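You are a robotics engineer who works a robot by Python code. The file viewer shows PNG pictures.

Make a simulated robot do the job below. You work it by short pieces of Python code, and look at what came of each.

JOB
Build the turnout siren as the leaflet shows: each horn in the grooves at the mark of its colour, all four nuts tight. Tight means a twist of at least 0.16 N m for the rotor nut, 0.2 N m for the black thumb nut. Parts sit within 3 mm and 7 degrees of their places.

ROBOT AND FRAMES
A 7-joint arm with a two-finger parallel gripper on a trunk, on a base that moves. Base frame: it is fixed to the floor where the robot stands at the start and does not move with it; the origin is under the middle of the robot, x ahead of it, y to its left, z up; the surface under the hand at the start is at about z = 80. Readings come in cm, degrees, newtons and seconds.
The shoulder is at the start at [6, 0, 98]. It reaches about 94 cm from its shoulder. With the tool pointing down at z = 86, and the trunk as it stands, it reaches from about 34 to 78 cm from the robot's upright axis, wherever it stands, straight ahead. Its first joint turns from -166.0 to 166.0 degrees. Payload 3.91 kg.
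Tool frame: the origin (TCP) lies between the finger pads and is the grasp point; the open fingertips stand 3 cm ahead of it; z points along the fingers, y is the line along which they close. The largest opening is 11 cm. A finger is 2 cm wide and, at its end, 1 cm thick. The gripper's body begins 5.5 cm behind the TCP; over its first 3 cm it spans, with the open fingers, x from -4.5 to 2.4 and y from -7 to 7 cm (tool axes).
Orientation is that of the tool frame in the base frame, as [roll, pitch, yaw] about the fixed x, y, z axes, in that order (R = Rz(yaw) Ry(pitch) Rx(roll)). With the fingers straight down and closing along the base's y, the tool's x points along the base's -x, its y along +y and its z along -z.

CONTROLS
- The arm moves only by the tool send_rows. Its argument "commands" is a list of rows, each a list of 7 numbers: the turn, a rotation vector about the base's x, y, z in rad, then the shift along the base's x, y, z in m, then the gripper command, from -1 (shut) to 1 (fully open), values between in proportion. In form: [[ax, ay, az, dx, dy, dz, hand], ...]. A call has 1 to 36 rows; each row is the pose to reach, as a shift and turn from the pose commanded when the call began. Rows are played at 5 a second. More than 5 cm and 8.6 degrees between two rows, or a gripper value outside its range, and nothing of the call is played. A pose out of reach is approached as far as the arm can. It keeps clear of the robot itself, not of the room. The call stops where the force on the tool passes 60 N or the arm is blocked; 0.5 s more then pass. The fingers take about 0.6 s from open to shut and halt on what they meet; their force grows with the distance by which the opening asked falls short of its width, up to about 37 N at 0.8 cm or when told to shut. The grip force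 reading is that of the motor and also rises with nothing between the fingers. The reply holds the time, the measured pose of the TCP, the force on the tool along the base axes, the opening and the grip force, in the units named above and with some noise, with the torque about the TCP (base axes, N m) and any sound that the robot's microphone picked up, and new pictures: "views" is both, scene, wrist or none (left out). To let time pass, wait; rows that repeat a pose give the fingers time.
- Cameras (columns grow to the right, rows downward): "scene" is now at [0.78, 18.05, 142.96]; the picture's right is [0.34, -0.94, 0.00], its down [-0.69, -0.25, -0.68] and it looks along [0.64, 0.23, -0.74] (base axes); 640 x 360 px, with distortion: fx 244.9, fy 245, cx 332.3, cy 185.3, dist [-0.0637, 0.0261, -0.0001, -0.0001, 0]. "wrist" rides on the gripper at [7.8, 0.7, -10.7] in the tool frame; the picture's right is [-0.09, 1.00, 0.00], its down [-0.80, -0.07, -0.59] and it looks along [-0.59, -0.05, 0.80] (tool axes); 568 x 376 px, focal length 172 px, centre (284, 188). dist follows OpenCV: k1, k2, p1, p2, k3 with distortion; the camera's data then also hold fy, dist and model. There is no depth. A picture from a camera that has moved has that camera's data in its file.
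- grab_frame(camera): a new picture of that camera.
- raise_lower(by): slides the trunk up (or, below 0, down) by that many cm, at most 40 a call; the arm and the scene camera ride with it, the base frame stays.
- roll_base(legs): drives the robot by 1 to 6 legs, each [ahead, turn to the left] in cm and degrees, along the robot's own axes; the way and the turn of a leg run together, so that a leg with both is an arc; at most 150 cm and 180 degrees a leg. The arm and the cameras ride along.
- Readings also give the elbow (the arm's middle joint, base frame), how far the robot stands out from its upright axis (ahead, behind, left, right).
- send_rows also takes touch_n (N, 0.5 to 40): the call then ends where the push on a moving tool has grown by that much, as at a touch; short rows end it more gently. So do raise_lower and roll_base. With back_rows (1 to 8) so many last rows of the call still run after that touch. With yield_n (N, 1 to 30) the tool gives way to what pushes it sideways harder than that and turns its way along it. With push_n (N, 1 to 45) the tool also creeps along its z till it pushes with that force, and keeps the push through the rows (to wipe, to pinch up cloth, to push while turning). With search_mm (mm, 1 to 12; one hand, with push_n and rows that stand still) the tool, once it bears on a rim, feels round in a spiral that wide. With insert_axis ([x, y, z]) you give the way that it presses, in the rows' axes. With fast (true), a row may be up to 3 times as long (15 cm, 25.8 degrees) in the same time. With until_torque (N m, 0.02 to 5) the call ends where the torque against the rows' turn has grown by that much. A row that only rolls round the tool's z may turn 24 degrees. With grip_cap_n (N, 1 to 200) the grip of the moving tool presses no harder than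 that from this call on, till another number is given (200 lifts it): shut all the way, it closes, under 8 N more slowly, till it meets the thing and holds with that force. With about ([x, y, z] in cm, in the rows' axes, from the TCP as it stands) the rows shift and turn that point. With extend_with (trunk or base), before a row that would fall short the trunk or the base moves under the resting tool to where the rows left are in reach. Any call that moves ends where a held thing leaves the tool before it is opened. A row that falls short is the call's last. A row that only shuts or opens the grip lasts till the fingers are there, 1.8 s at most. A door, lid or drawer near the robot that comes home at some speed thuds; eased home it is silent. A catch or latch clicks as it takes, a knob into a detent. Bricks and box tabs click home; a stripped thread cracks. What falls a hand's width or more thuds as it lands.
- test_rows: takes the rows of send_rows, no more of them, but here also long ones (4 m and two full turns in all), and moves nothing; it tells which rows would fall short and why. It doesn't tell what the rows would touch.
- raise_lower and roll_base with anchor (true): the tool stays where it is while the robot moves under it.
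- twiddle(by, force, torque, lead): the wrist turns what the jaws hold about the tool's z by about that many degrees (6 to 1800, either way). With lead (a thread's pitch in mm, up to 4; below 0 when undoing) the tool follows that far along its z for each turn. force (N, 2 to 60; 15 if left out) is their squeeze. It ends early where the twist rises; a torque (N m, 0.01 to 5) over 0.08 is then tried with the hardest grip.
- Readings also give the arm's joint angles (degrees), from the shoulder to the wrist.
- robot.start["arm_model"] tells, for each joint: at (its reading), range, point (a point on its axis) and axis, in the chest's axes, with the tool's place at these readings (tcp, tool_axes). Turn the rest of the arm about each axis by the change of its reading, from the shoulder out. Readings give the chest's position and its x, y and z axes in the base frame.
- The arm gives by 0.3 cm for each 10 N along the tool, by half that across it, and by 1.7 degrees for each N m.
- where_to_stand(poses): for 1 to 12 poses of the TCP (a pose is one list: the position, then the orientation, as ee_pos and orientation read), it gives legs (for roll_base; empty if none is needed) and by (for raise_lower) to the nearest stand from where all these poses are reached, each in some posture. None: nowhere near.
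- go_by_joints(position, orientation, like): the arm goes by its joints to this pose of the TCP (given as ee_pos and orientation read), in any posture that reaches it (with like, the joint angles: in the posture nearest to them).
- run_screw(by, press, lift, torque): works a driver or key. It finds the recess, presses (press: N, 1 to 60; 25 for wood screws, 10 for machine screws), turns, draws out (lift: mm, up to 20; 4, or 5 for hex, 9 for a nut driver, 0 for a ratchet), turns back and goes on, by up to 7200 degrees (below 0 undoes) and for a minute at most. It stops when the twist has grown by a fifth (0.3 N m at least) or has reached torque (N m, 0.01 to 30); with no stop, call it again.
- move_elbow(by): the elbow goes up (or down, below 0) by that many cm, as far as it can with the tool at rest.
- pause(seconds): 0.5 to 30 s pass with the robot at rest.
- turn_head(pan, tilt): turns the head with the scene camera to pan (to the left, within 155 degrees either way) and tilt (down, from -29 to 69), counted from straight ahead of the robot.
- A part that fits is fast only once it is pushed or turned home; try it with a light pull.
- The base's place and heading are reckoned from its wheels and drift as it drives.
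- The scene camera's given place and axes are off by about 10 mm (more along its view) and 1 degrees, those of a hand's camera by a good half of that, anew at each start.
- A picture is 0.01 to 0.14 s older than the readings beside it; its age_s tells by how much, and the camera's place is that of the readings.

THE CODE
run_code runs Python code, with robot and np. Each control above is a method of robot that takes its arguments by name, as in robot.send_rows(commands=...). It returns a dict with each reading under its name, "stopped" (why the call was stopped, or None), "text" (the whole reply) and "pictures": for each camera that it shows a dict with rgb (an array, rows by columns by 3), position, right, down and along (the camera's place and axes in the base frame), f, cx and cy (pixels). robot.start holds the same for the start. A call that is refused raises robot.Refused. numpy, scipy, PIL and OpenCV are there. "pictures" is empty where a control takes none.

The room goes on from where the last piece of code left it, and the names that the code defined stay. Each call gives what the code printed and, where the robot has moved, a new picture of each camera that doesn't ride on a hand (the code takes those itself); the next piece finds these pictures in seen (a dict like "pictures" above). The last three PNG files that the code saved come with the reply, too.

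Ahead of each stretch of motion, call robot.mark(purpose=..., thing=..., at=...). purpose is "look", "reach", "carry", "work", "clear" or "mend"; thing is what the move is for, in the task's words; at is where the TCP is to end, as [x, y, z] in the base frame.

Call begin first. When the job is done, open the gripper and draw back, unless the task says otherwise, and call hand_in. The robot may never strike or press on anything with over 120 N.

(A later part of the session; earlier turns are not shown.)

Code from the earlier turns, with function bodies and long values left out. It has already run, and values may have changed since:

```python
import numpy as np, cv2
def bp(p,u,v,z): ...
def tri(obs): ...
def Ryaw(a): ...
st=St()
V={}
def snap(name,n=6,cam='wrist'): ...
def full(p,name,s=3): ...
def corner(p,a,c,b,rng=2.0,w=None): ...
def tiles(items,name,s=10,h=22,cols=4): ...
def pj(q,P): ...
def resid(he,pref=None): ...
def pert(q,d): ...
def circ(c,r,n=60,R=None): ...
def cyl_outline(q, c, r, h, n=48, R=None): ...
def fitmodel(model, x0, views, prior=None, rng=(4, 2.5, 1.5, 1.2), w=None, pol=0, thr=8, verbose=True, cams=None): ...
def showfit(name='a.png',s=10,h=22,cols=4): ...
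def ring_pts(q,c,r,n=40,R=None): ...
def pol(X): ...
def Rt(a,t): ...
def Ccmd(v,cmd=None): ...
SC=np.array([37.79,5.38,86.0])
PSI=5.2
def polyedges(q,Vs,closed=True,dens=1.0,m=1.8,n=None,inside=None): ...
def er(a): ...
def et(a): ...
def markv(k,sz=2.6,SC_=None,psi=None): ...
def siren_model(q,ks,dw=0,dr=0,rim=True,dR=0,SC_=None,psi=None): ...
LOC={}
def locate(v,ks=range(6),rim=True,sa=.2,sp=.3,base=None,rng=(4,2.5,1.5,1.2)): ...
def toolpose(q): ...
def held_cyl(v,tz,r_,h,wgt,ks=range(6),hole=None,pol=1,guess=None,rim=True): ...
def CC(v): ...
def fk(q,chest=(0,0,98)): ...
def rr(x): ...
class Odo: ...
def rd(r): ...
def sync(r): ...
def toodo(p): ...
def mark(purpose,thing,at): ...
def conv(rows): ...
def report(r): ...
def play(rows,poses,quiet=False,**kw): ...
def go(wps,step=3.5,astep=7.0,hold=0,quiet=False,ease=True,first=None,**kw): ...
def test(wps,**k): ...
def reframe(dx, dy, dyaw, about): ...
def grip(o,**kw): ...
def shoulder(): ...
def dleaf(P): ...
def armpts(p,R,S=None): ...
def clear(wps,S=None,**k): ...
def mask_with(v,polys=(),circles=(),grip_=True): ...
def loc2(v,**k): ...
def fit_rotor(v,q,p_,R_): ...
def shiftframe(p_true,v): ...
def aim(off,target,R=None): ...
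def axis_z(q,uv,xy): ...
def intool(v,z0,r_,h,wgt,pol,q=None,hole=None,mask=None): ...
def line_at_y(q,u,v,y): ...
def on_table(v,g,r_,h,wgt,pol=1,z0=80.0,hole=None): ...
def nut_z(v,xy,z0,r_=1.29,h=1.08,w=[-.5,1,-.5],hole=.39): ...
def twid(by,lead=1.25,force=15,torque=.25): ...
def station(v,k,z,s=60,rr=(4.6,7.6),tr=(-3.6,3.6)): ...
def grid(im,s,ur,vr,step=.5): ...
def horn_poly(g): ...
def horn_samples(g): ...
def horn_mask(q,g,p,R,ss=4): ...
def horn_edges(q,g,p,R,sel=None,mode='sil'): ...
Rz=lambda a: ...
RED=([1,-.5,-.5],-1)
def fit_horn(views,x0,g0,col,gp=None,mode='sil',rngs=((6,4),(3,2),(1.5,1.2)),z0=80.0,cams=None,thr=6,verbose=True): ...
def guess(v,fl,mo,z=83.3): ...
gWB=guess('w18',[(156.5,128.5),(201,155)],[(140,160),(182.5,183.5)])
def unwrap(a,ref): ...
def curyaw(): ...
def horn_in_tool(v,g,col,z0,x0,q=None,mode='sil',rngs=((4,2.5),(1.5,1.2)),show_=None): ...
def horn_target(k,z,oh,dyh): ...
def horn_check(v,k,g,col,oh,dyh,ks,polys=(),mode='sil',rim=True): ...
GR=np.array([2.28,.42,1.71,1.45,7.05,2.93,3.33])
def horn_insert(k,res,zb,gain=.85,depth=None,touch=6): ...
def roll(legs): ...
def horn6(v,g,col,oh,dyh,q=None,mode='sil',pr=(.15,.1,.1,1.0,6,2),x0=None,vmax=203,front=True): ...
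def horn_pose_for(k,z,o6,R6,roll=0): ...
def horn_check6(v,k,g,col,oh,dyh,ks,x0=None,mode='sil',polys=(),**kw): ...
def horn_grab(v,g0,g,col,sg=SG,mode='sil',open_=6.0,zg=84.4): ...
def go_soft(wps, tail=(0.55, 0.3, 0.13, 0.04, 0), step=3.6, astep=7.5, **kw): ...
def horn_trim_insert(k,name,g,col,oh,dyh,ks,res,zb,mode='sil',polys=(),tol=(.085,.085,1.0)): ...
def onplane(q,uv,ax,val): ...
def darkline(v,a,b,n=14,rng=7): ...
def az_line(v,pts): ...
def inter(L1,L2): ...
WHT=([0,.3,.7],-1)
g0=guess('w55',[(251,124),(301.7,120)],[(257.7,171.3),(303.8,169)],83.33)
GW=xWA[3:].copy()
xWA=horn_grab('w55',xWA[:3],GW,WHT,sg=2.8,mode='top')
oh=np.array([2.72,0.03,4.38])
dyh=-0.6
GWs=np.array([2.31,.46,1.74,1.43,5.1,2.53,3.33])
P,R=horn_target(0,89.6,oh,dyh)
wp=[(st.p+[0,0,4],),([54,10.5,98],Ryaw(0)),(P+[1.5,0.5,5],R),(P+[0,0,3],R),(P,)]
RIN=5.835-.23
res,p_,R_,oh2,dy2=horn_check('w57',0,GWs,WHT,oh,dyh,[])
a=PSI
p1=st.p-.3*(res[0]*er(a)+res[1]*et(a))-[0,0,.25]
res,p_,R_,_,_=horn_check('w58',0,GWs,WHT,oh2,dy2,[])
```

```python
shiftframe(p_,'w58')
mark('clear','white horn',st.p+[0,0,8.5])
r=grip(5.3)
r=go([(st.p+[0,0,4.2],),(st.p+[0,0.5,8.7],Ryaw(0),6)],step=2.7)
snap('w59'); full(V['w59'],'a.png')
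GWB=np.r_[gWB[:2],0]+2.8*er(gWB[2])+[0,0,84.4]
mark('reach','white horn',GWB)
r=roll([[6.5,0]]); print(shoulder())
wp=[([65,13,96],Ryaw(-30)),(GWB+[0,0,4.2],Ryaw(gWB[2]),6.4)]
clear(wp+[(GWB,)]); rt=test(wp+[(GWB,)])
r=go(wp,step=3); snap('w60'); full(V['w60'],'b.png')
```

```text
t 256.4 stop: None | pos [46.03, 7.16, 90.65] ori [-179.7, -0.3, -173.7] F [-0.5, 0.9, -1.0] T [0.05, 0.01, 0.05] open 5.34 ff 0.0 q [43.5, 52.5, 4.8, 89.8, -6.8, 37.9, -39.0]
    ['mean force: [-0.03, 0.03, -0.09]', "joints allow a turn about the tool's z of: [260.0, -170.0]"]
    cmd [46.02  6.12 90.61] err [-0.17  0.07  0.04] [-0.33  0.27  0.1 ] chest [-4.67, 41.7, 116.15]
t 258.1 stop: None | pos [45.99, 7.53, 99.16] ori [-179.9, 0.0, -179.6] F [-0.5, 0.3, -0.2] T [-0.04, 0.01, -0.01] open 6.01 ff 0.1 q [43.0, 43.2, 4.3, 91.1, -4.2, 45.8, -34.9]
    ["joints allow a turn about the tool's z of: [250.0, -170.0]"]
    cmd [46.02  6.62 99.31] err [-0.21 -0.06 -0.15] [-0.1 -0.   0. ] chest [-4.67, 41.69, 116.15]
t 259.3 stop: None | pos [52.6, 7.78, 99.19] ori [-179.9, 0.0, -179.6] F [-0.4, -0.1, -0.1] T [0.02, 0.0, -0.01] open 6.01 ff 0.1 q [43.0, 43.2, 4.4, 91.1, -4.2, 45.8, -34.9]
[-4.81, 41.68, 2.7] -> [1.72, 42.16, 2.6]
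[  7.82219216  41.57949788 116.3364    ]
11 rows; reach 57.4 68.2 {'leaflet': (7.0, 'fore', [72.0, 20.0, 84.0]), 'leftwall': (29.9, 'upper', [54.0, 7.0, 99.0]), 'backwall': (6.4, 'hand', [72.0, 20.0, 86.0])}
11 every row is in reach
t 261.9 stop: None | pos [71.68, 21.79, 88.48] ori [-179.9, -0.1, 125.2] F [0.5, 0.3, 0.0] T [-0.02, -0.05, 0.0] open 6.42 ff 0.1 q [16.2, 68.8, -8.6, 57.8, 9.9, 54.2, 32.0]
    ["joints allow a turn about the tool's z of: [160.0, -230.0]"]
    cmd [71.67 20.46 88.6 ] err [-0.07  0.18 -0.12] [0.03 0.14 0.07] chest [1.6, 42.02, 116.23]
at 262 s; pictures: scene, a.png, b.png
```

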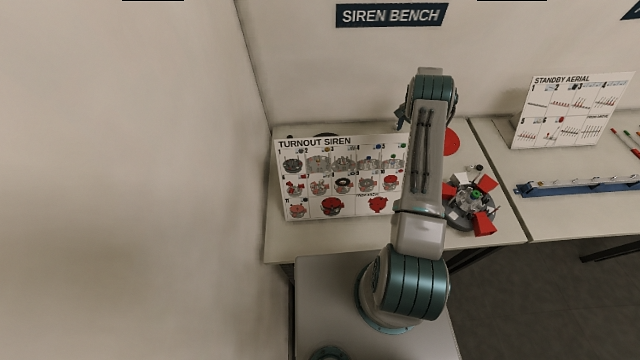

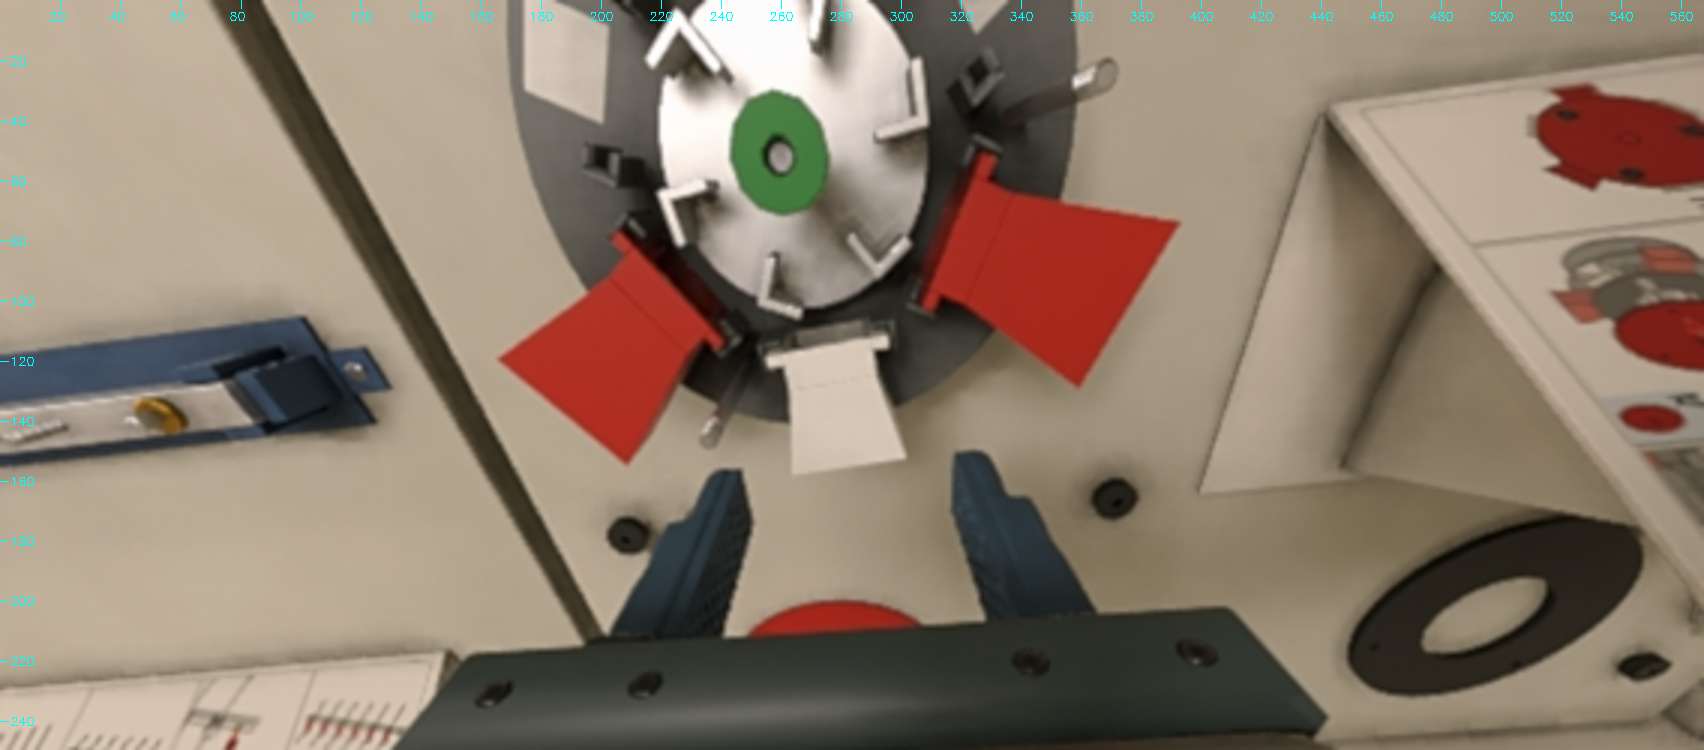

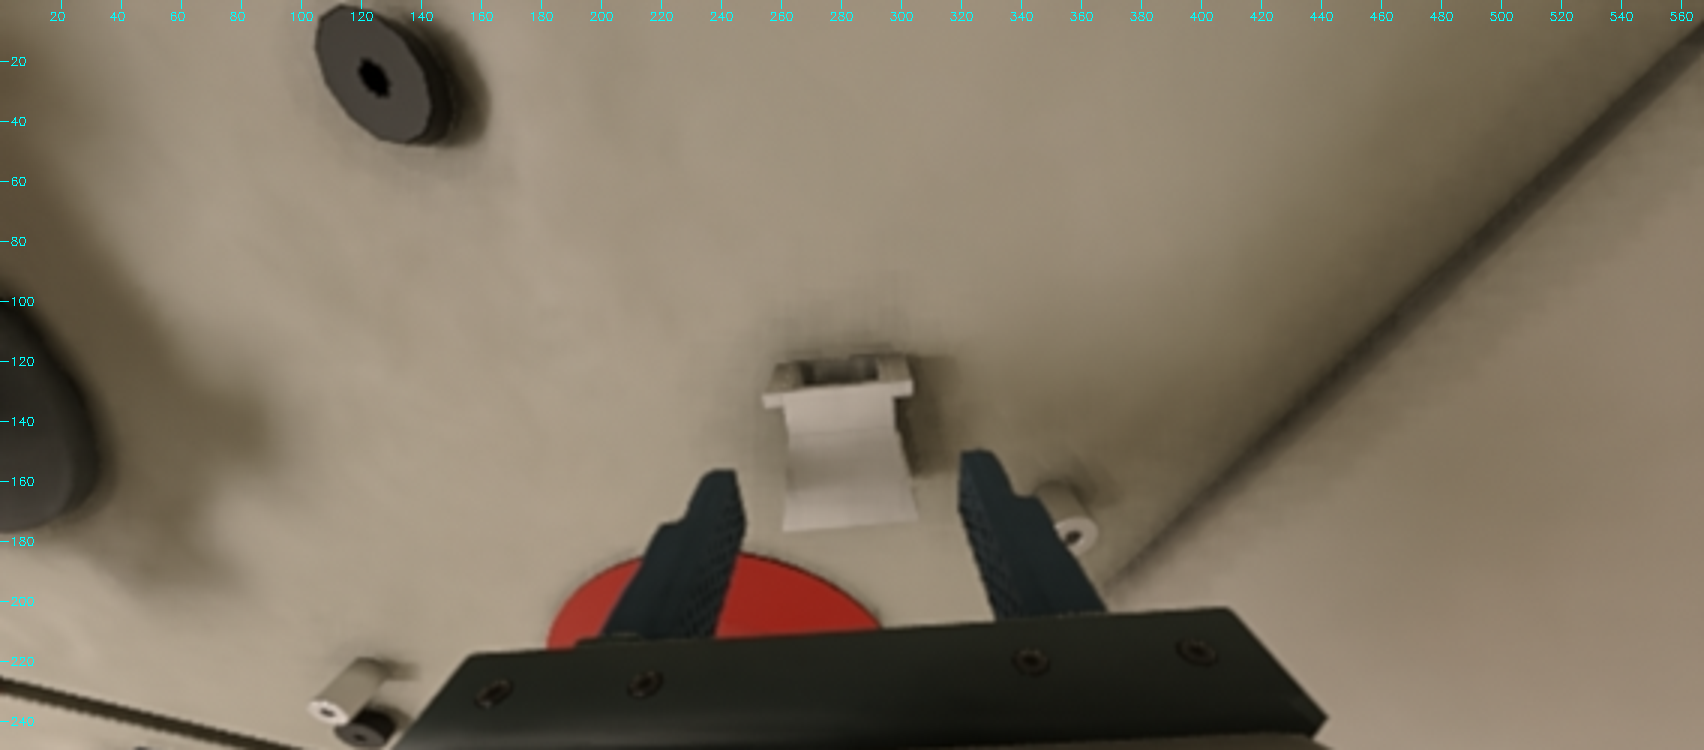

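```python
g0=guess('w60',[(253.5,131),(303.5,126.3)],[(260,176.3),(305,172.7)],83.33)
xWB=horn_grab('w60',g0,GW,WHT,sg=2.8,mode='top')
snap('w61'); tiles([(V['w61'],(283,165),[])],'b.png',8,55)
# studs
def stud_edges(q,xy,zs=(90.2,94.2),r_=.3,n=10):
    d=np.r_[xy[:2],0]-np.r_[q['position'][:2],0]; L=np.linalg.norm(d); d/=L; t=np.array([-d[1],d[0],0]); s=r_/L; out=[]
    for sg in(1,-1):
        o=np.r_[xy[:2],0]+r_*(sg*t*np.sqrt(1-s*s)-d*s)
        out.append(polyedges(q,np.array([o+[0,0,zs[0]],o+[0,0,zs[1]]]),closed=False,n=n,m=0.1,inside=np.r_[xy[:2],np.mean(zs)]))
    return np.vstack([o[0] for o in out]),np.vstack([o[1] for o in out])
for v in V:
    if 'mask' in V[v]: V[v]['mask']=None
STUD={}
for nm,a,vs in(('s2',95.2,['w9','w12','w13','w24','w27','w37','w40','w41','w53']),('s1',215.2,['w9','w12','w13','w24','w35','w40','w41','w45','w46']),('s3',335.2,['w27','w28','w37','w45','w46','w49','w57'])):
    x=fitmodel(lambda x,q,v:[stud_edges(q,x[:2],(91,94.2),x[2])],np.r_[(SC+7.65*er(a))[:2],.3],vs,prior=[.3,.3,.1],rng=(3,2,1.2),thr=5); STUD[nm]=x; print(nm,pol(np.r_[x[:2],0]))
showfit('c.png',5,38,4)
```

```text
w60 [70.17 22.29 83.33] 5.03 [np.float64(4.69), np.float64(4.99)]
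fit [ 70.164  22.327 -54.925   2.327   0.476   1.749   1.431   5.113   2.531   3.33 ] 
  sd [0.012 0.011 0.278 0.001 0.001 0.001 0.001 0.001 0.001 0.001] n 50 med 0.16
t 264.1 stop: None | pos [71.85, 21.22, 84.28] ori [-179.9, -0.1, 125.2] F [0.9, 0.0, -0.2] T [0.0, 0.01, -0.01] open 6.05 ff 0.2 q [16.9, 74.0, -8.3, 54.2, 10.1, 52.5, 31.7]
    ["joints allow a turn about the tool's z of: [160.0, -230.0]"]
    cmd [71.77 20.04 84.4 ] err [-0.    0.03 -0.12] [ 0.02  0.14 -0.28] chest [1.61, 42.02, 116.23]
t 264.9 stop: None | pos [71.87, 21.22, 84.25] ori [-179.9, -0.1, 125.2] F [-0.3, 0.3, 0.9] T [0.0, 0.0, 0.02] open 4.42 ff 32.0 q [17.0, 74.1, -8.3, 54.1, 10.1, 52.6, 31.7]
    ['mean force: [0.07, -0.08, 0.37]', "joints allow a turn about the tool's z of: [160.0, -230.0]"]
    cmd [71.77 20.04 84.4 ] err [ 0.02  0.03 -0.15] [ 0.02  0.14 -0.28] chest [1.61, 42.02, 116.23]
fit [37.107 12.985  0.286] 
  sd [0.002 0.003 0.001] n 152 med 0.12
s2 (np.float64(7.64), np.float64(95.1), np.float64(0.0))
fit [31.561  0.993  0.282] 
  sd [0.002 0.004 0.002] n 132 med 0.09
s1 (np.float64(7.62), np.float64(-144.8), np.float64(0.0))
fit [44.726  2.254  0.282] 
  sd [0.006 0.005 0.003] n 69 med 0.15
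s3 (np.float64(7.61), np.float64(-24.3), np.float64(0.0))
at 265 s; pictures: scene, a.png, b.png, c.png
```

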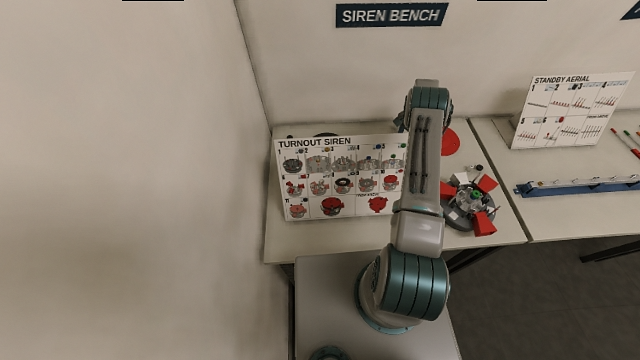

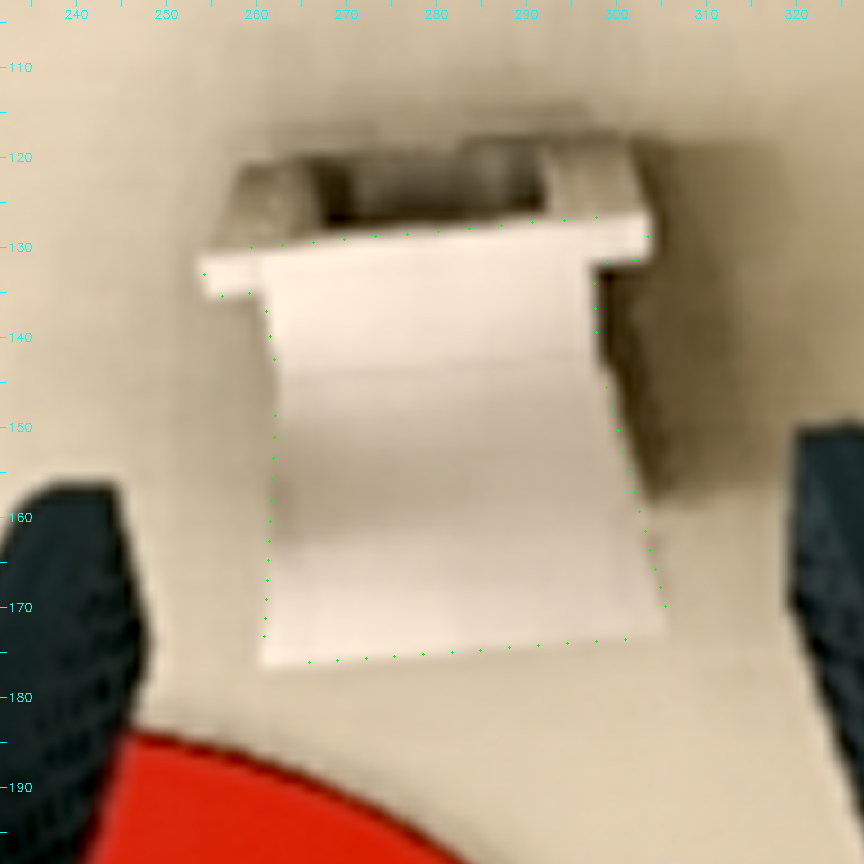

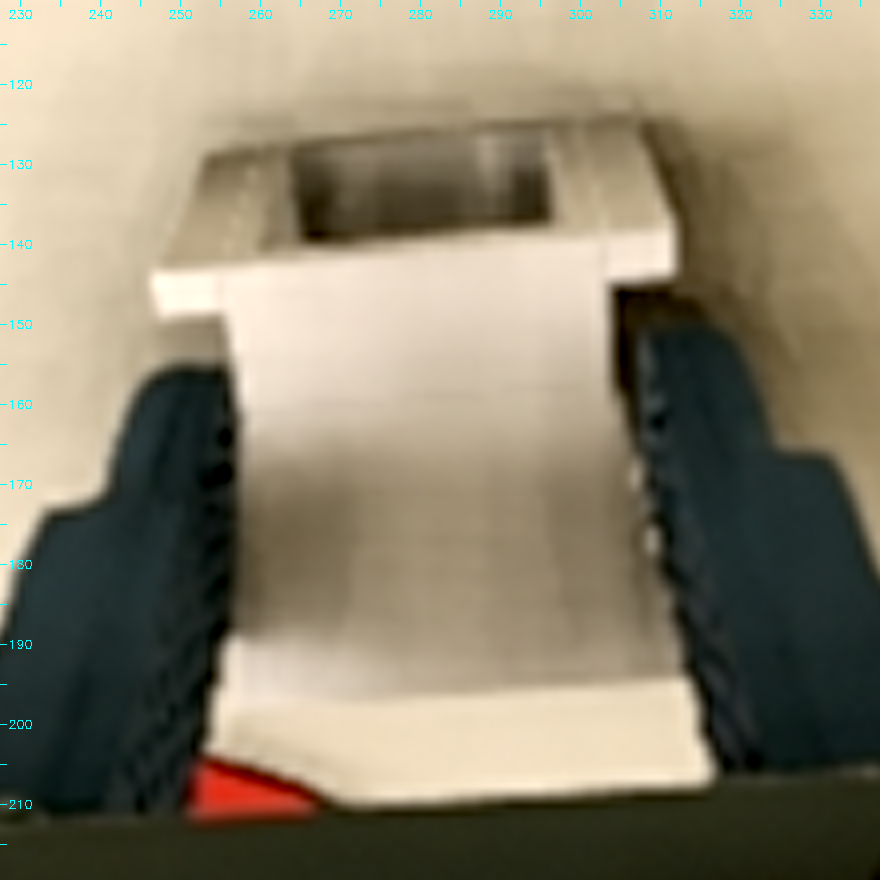

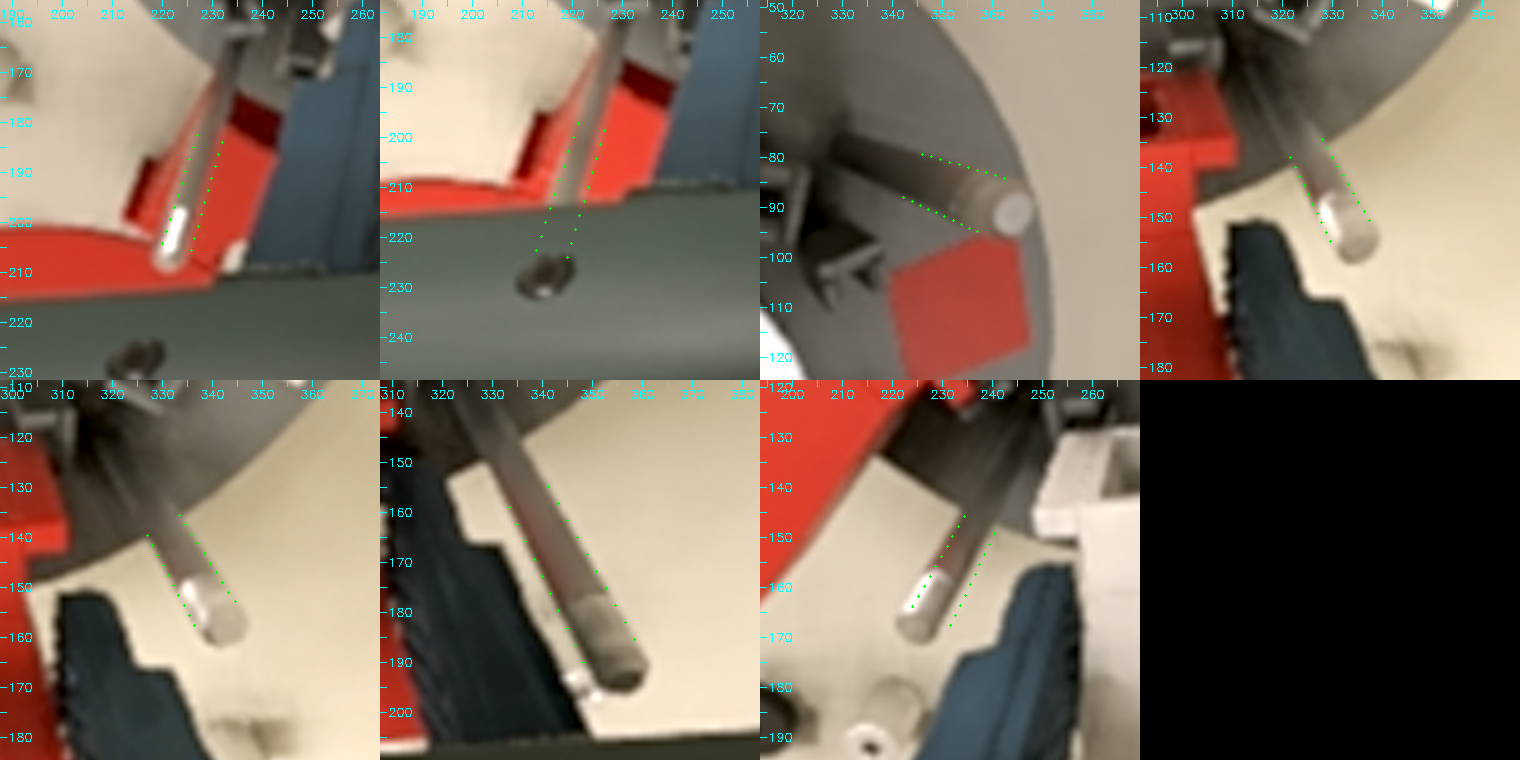

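```python
mask_with('w42',polys=[[(262,100),(310,100),(312,170),(262,170)]]); loc2('w42',ks=[2,4,1,5])
mask_with('w59',polys=[[(160,120),(205,70),(250,105),(300,105),(330,45),(398,70),(362,135),(305,160),(205,160)]]); loc2('w59',ks=[4,2])
for v in('w42','w59','w50'): V[v]['mask']=None
HP={}
for k,vs in((3,['w42','w50','w45']),(5,['w50','w59']),(1,['w59'])):
    a=PSI+60*k; x=fit_horn(vs,np.r_[(SC+5.63*er(a))[:2],a],GR,RED,z0=86.1,mode='top',gp=[1e-3]*6+[.2],rngs=((2,1.5),(1.2,1.2)),verbose=False); HP[k]=x
    d=np.r_[x[:2],0]-np.r_[SC[:2],0]; print(k,round(d@er(a),3),round(d@et(a),3),round(x[2]-a,2),'top z',round(86.1+x[9],2))
EXTRA={'horns':[],'studs':[]}
def siren_model(q,ks,dw=0,dr=0,rim=True,dR=0,SC_=None,psi=None):
    out=[]
    for k in ks:
        if k%2==0: out.append(polyedges(q,markv(k,2.6+dw))+([1/3,1/3,1/3],-1))
        else: out.append(polyedges(q,markv(k,2.6+dr))+([1,-.5,-.5],-1))
    if rim: out.append(ring_pts(q,SC-[0,0,.1],10.02+dR,90)+([1/3,1/3,1/3],1))
    for k in EXTRA['horns']:
        x=HP[k]; P=horn_poly(x[3:])[3:7]; X=np.r_[x[:2],86.1+x[9]]+Rz(x[2]).apply(np.c_[P,np.zeros(4)])
        out.append(polyedges(q,X,closed=False,n=12,inside=X.mean(0))+RED)
    for a in EXTRA['studs']: out.append(stud_edges(q,SC+7.63*er(a),(91.5,94.2),.283)+(None,0))
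    return out
oh=np.array([2.84,0.0,4.3]); dyh=0.3
P,R=horn_target(4,89.6,oh,dyh)
wp=[(st.p+[0,0,4],),([63,12,97],Ryaw(-68)),([47,2,100.3],Ryaw(-95)),(P+[1.5,.5,6],Ryaw(-112)),(P+[0,0,3.5],R),(P,)]
clear(wp); test(wp); mark('carry','white horn',P-[0,0,3.5]); r=go_soft(wp); snap('w62'); full(V['w62'],'a.png')
EXTRA={'horns':[3,5],'studs':[215.2]}
res,p_,R_,oh2,dy2=horn_check('w62',4,GWs,WHT,oh,dyh,[])
```

```text
fit [ 0.022 -0.083 -0.145  0.027 -0.024  0.092  0.046  0.015 -0.018] 
  sd [0.13  0.154 0.033 0.068 0.062 0.02  0.009 0.016 0.01 ] n 133 med 0.04
w42 tool - cmd [ 0.04 -0.    0.08] [ 0.02 -0.08 -0.14]
fit [-0.038  0.002 -0.098 -0.101 -0.011 -0.127  0.014 -0.05  -0.007] 
  sd [0.174 0.185 0.074 0.08  0.084 0.031 0.012 0.05  0.013] n 47 med 0.05
w59 tool - cmd [-0.1  -0.03 -0.13] [-0.04  0.   -0.1 ]
3 5.433 0.024 -0.24 top z 89.98
5 5.559 0.008 0.75 top z 89.58
1 5.642 -0.089 0.86 top z 89.5
18 rows; reach 51.3 68.3 {'leaflet': (8.1, 'fore', [72.0, 20.0, 86.0]), 'leftwall': (29.9, 'upper', [72.0, 20.0, 86.0]), 'backwall': (6.3, 'hand', [72.0, 20.0, 86.0])}
18 every row is in reach
t 269.4 stop: None | pos [34.27, -1.28, 93.82] ori [-179.9, 0.0, 65.3] F [-0.3, 0.7, -1.2] T [0.05, -0.02, 0.0] open 4.42 ff 31.9 q [45.5, 45.0, -20.7, 103.6, 25.0, 36.1, 35.9]
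    ["joints allow a turn about the tool's z of: [160.0, -280.0]"]
    cmd [34.23 -2.28 93.9 ] err [-0.2   0.11 -0.08] [0.04 0.09 0.  ] chest [1.6, 42.01, 116.23]
fit [-0.051  0.536 -0.094  0.047  0.204 -0.045  0.05  -0.05   0.011] 
  sd [0.122 0.128 0.044 0.043 0.033 0.02  0.05  0.05  0.017] n 97 med 0.26
w62 tool - cmd [-0.07  0.2  -0.  ] [-0.05  0.54 -0.09]
horn [  35.417    0.557 -115.648] in tool [2.938 0.042 4.299] yaw -0.46
radial, tangential, yaw error [-0.231 -0.131 -0.848] bottom z 89.58
at 269 s; pictures: scene, a.png, b.png
```

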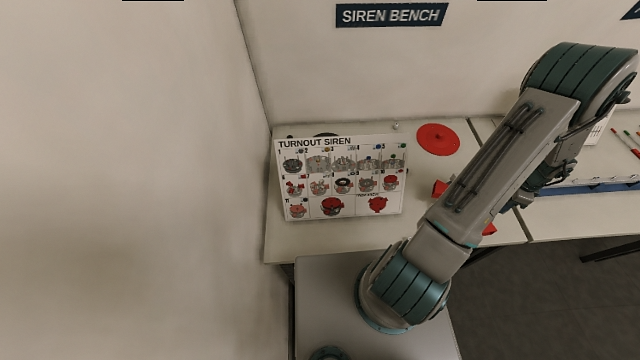

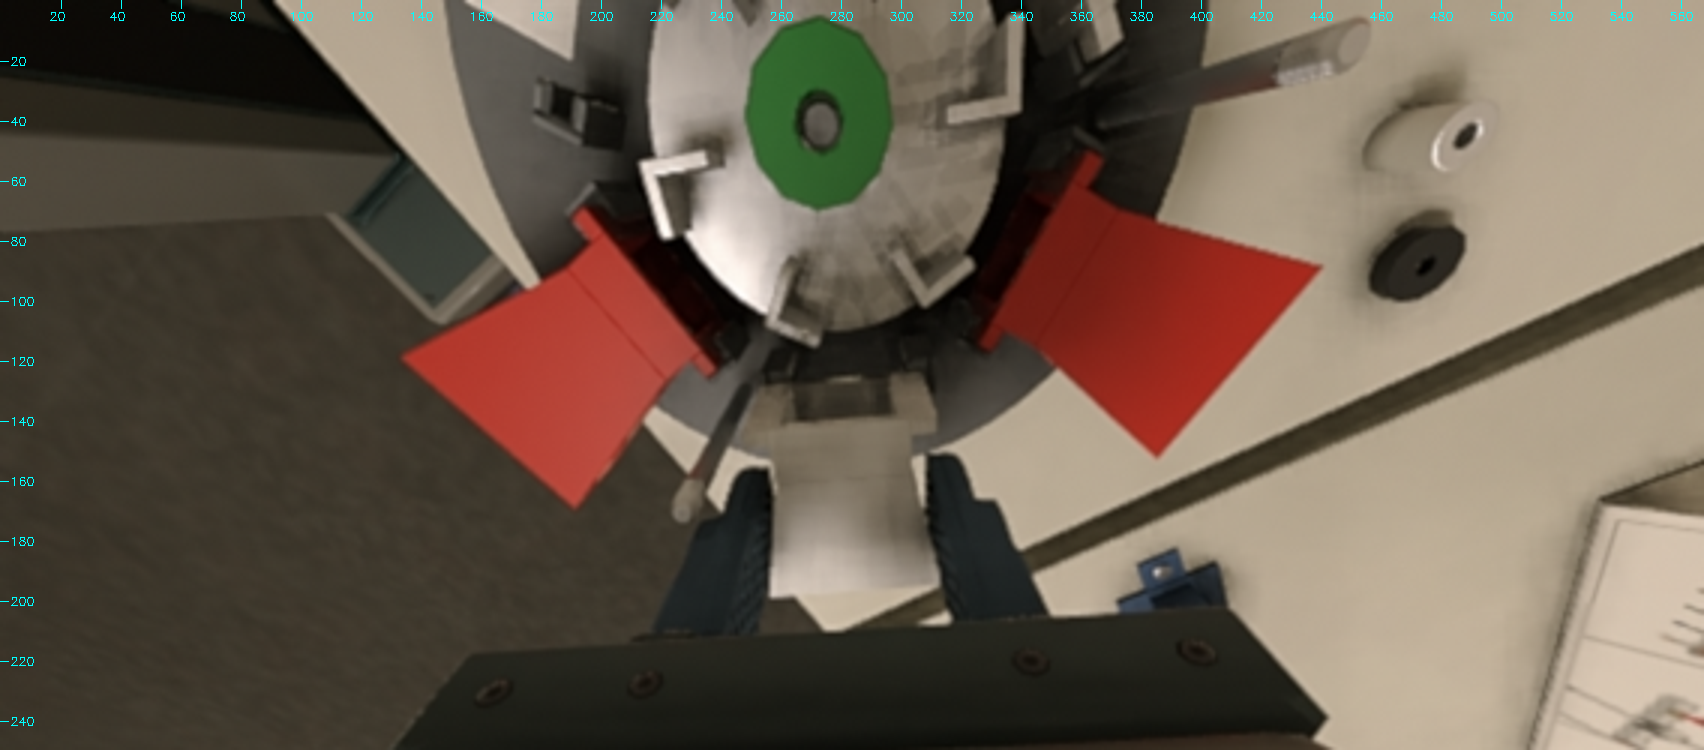

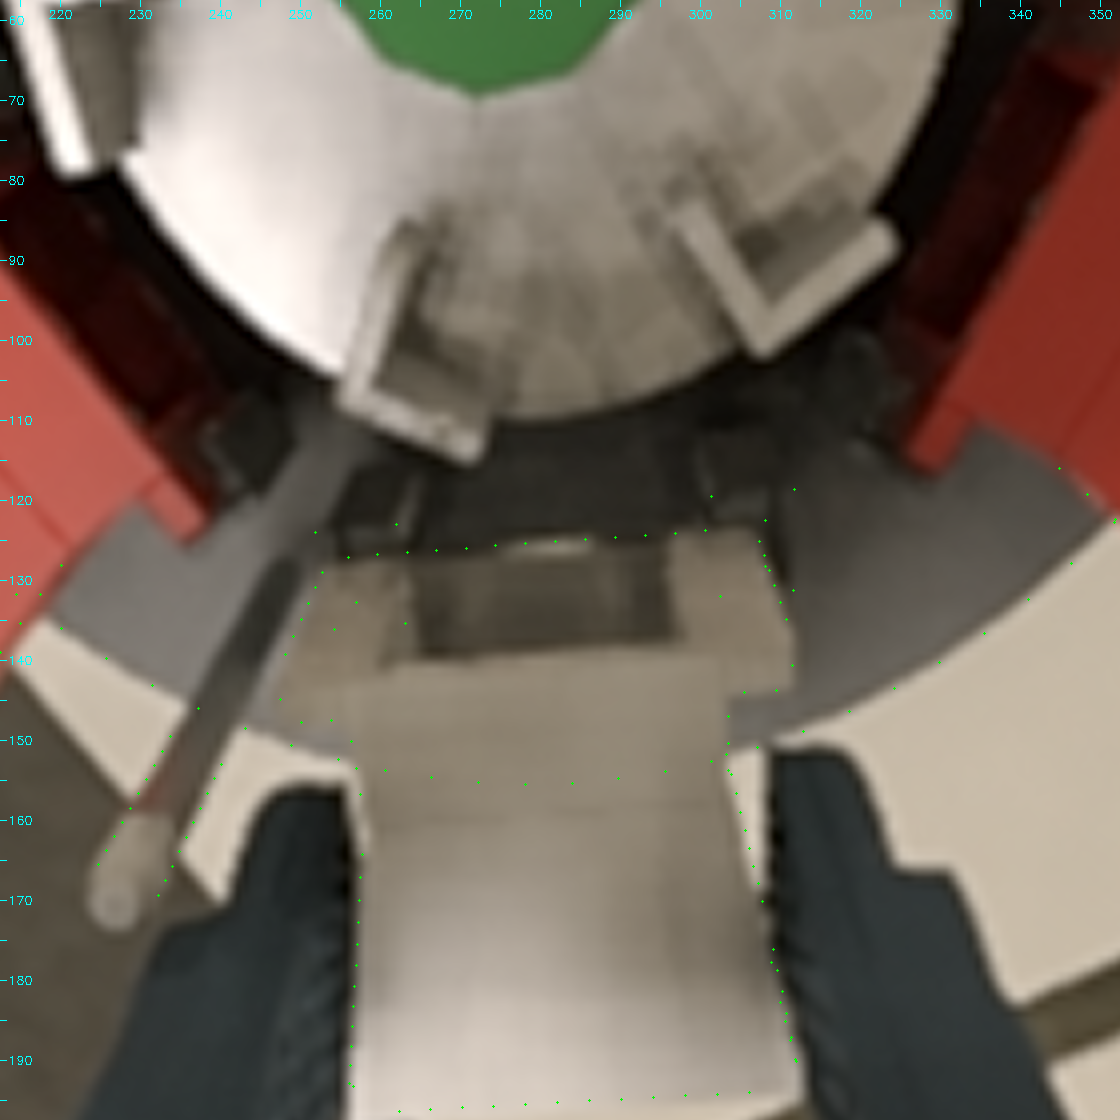

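```python
def white_inhand(v,oh,dyh,g=GW,q=None,show_='c.png'):
    q=q or Ccmd(v); p_,R_=toolpose(q); h=p_+R_.apply(oh); y0=np.degrees(np.arctan2(*(-R_.apply([1,0,0]))[1::-1])); wf,tf,wt,lt,L,wm,H=g
    segs=[]
    for s in(1,-1): segs+=[(((tf,s*wf),(tf,s*wt)),(tf/2,s*2),4),(((0,s*wf),(tf,s*wf)),(tf/2,0),3),(((tf+.1,s*wt),(lt,s*wt)),(1,0),4),(((0,s*wf),(0,s*wt)),(1,s*2),3)]
    segs+=[(((L,wm*.85),(L,-wm*.85)),(1,0),12)]
    V[v]['mask']=np.zeros((376,568),np.uint8)
    def mod(x,q,v):
        T=lambda P:np.r_[x[:2],h[2]+H]+Rz(x[2]).apply(np.c_[np.atleast_2d(P),np.zeros(len(np.atleast_2d(P)))])
        return [polyedges(q,T(a),closed=False,n=n,m=1.0,inside=T(i)[0])+(None,0) for a,i,n in segs]
    x=fitmodel(mod,np.r_[h[:2],y0+dyh],[v],prior=[.5,.5,3],cams={v:q},rng=(2.5,1.5,1.2),thr=4); V[v]['mask']=None
    o=R_.inv().apply(np.r_[x[:2],h[2]]-p_); dy=(x[2]-y0+180)%360-180; print('in tool',o.round(3),'yaw',round(dy,2)); showfit(show_,8,50); return o,dy
white_inhand('w56',np.array([2.72,.03,4.38]),-.6)
oh,dyh=white_inhand('w61',np.array([2.88,0,4.3]),.3)
EXTRA={'horns':[5],'studs':[215.2]}
mask_with('w62',polys=[[(245,120),(315,120),(318,200),(245,200)],[(130,118),(190,65),(240,120),(192,172)]]); q,p_,R_=loc2('w62',ks=[])
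c42=[corner(V['w42'],(268,140),(265.7,165.5),(290,165)),corner(V['w42'],(304,140),(309,164.7),(290,165))]
c62=[corner(V['w62'],(175,94),(133,118.5),(165,147)),corner(V['w62'],(212,140),(191,169.5),(165,147))]
for i in(0,1):
    X=bp(LOC['w42'],*c42[i],89.43); X2=bp(q,*c62[i],89.43); print(X.round(2),X2.round(2),tri([(LOC['w42'],*c42[i]),(q,*c62[i])]), np.linalg.norm(bp(LOC['w42'],*c42[0],89.43)-bp(LOC['w42'],*c42[1],89.43)))
def horn_err(k,p_,R_,oh,dyh):
    a=PSI+60*k; h=p_+R_.apply(oh); d=h-SC; y=np.degrees(np.arctan2(*(-R_.apply([1,0,0]))[1::-1]))+dyh
    res=np.array([d@er(a)-RIN,d@et(a),(y-a+180)%360-180]); print('err',res.round(3),'z',h[2].round(2)); return res,h[2]
res,zb=horn_err(4,p_,R_,oh,dyh)
```

```text
fit [55.468 14.77  -6.403] 
  sd [0.009 0.009 0.274] n 36 med 0.17
in tool [2.713 0.077 4.38 ] yaw -0.65
fit [ 70.142  22.36  -54.565] 
  sd [0.009 0.009 0.249] n 37 med 0.19
in tool [2.84  0.001 4.3  ] yaw 0.36
fit [ 0.005 -0.07   0.179 -0.175  0.175 -0.104  0.05  -0.05  -0.026] 
  sd [0.092 0.175 0.118 0.071 0.028 0.017 0.05  0.05  0.011] n 71 med 0.19
w62 tool - cmd [-0.14  0.16 -0.11] [ 0.   -0.07  0.18]
[24.83  7.24 89.43] [24.8   7.16 89.43] (array([24.80101961,  7.20277211, 89.41022652]), [array([0.3, 0.1]), array([-0.3, -0.6])]) 6.0227346970431626
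[25.36  1.24 89.43] [25.31  1.18 89.43] (array([25.44000289,  1.24578444, 89.58914098]), [array([0.2, 0. ]), array([-0.2, -0.2])]) 6.0227346970431626
err [-0.092 -0.201  0.238] z 89.49
at 269 s; pictures: c.png
```

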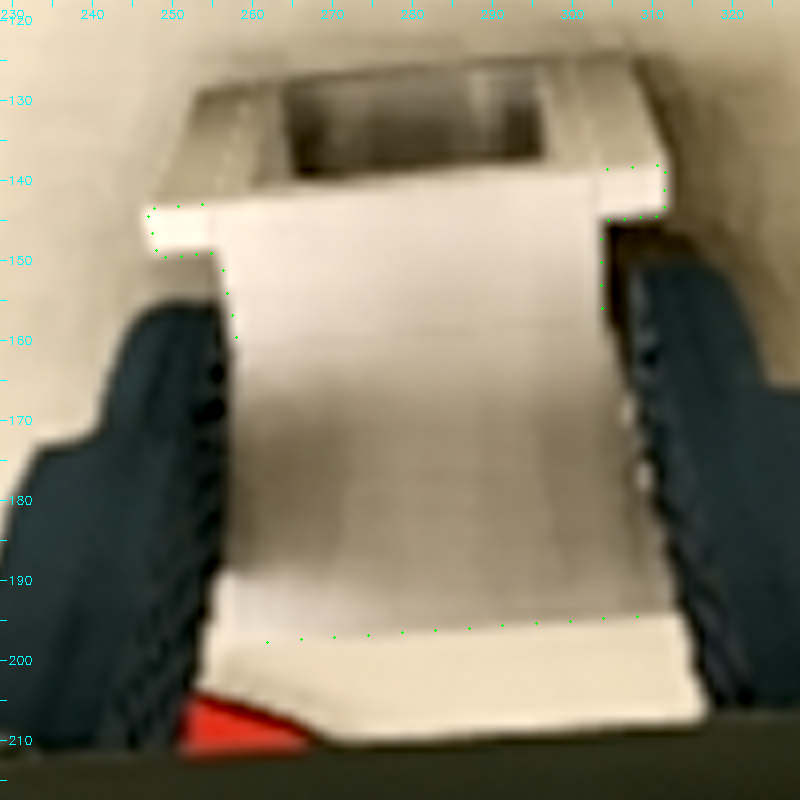

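```python
oh[0]=2.89
x=fit_horn(['w42'],np.r_[(SC+5.63*er(185.2))[:2],185.2],GR,RED,z0=86.1,mode='top',rngs=((2,1.5),(1.2,1.2)),verbose=False); HP[3]=x; print(pol(np.r_[x[:2],0]),x[2])
EXTRA={'horns':[3,5],'studs':[215.2]}
HELD=[[(245,120),(315,120),(318,200),(245,200)]]
def wcheck(v,k):
    mask_with(v,polys=HELD); q,p_,R_=loc2(v,ks=[]); fl=fitmodel.last[v]; res,zb=horn_err(k,p_,R_,oh,dyh); a=PSI+60*k
    posts=np.vstack([pj(q,[np.r_[SC[:2],88.8]+rr_*er(a)+s*tt*et(a) for rr_,tt in[(5.27,2.7),(6.4,2.7),(5.27,1.78),(5.58,2.38)]]) for s in(1,-1)])
    tiles([(V[v],(283,128),np.vstack([posts,fl]))],'b.png',8,70); return res,zb,p_
res,zb,_=wcheck('w62',4); a=PSI+240
go([(st.p-.75*(res[0]*er(a)+res[1]*et(a))-[0,0,.15],)],step=.2,ease=False)
snap('w63'); res,zb,_=wcheck('w63',4)
```

```text
(np.float64(5.56), np.float64(-175.1), np.float64(0.0)) 186.02959497602734
fit [ 0.261 -0.762  0.227 -0.369  0.108 -0.156  0.05  -0.05  -0.111] 
  sd [0.127 0.141 0.051 0.049 0.035 0.015 0.05  0.05  0.014] n 89 med 0.23
w62 tool - cmd [-0.2   0.14 -0.23] [ 0.26 -0.76  0.23]
err [-0.139 -0.206  0.29 ] z 89.39
t 270.0 stop: None | pos [34.43, -1.44, 93.65] ori [-179.9, 0.0, 65.3] F [0.4, 0.1, 0.3] T [0.0, 0.03, -0.01] open 4.42 ff 31.1 q [45.6, 45.4, -20.6, 103.1, 25.0, 36.2, 35.9]
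    ["joints allow a turn about the tool's z of: [160.0, -280.0]"]
    cmd [34.33 -2.44 93.75] err [-0.14  0.11 -0.1 ] [0.04 0.09 0.  ] chest [1.62, 42.01, 116.23]
fit [ 0.007 -0.133  0.196 -0.162  0.152 -0.134  0.05  -0.05  -0.03 ] 
  sd [0.086 0.109 0.05  0.039 0.024 0.016 0.05  0.05  0.011] n 88 med 0.17
w63 tool - cmd [-0.11  0.14 -0.14] [ 0.01 -0.13  0.2 ]
err [-0.03  -0.007  0.256] z 89.31
at 270 s; pictures: scene, b.png
```

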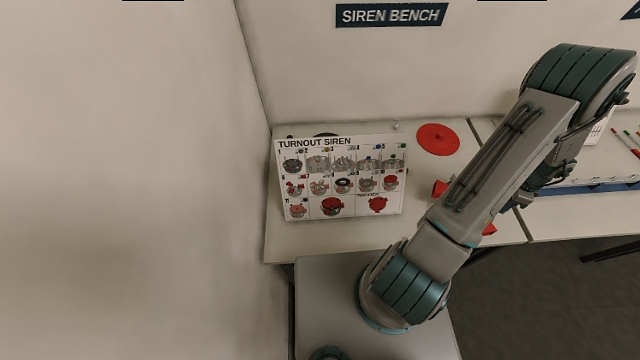

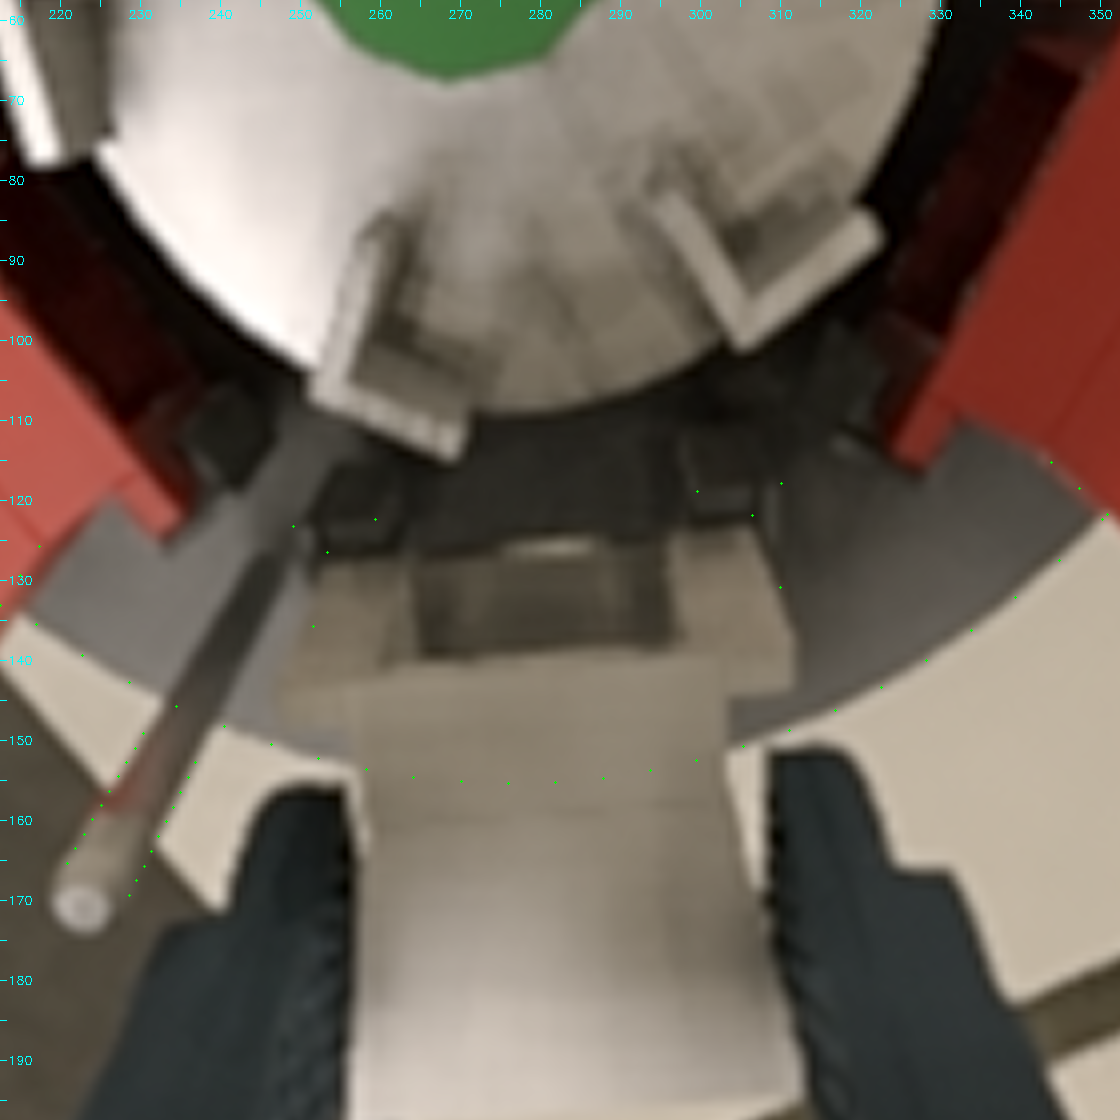

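```python
import inspect
print(st.p, curyaw(), st.open)
```

```text
[34.33108369 -2.43955479 93.75      ] -115.10000000000002 0.0
at 270 s; pictures: none, as the robot has not moved
```

```python
a=PSI+240
p1=st.p+0.02*er(a)-[0,0,.2]
mark('carry','white horn',np.r_[p1[:2],90.55])
r=go([(p1,),(np.r_[p1[:2],90.2],)],step=.22,ease=False,touch_n=5)
print(st.p)
snap('w64'); res,zb,p_=wcheck('w64',4); print(res,zb)
full(V['w64'],'a.png')
```

```text
t 274.1 stop: stopped in row 17: the force on the tool changed by as much as was asked; the commanded pose now lies on the row's line, as far along as the tool got | pos [34.47, -1.6, 90.27] ori [-179.9, -0.1, 65.3] F [-0.6, 0.6, 0.6] T [0.03, -0.03, 0.02] open 4.42 ff 31.5 q [47.0, 49.1, -18.8, 102.4, 26.6, 33.1, 34.7]
    ["joints allow a turn about the tool's z of: [170.0, -280.0]", "stopped in row 17: the force on the tool changed by as much as was asked; the commanded pose now lies on the row's line, as far along as the tool got"]
    cmd [34.32 -2.46 90.27] err [-0.09 -0.03 -0.  ] [0.13 0.05 0.  ] chest [1.6, 42.02, 116.23]
[34.32269464 -2.45771034 90.27310877]
fit [ 0.454 -0.809  0.169 -0.253 -0.015  0.024  0.05  -0.05  -0.113] 
  sd [0.114 0.12  0.047 0.035 0.023 0.014 0.05  0.05  0.012] n 85 med 0.26
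w64 tool - cmd [-0.08  0.06 -0.08] [ 0.45 -0.81  0.17]
err [-0.005  0.091  0.232] z 85.93
[-0.00486156  0.09060146  0.23151212] 85.9332050053259
at 274 s; pictures: scene, b.png, a.png
```

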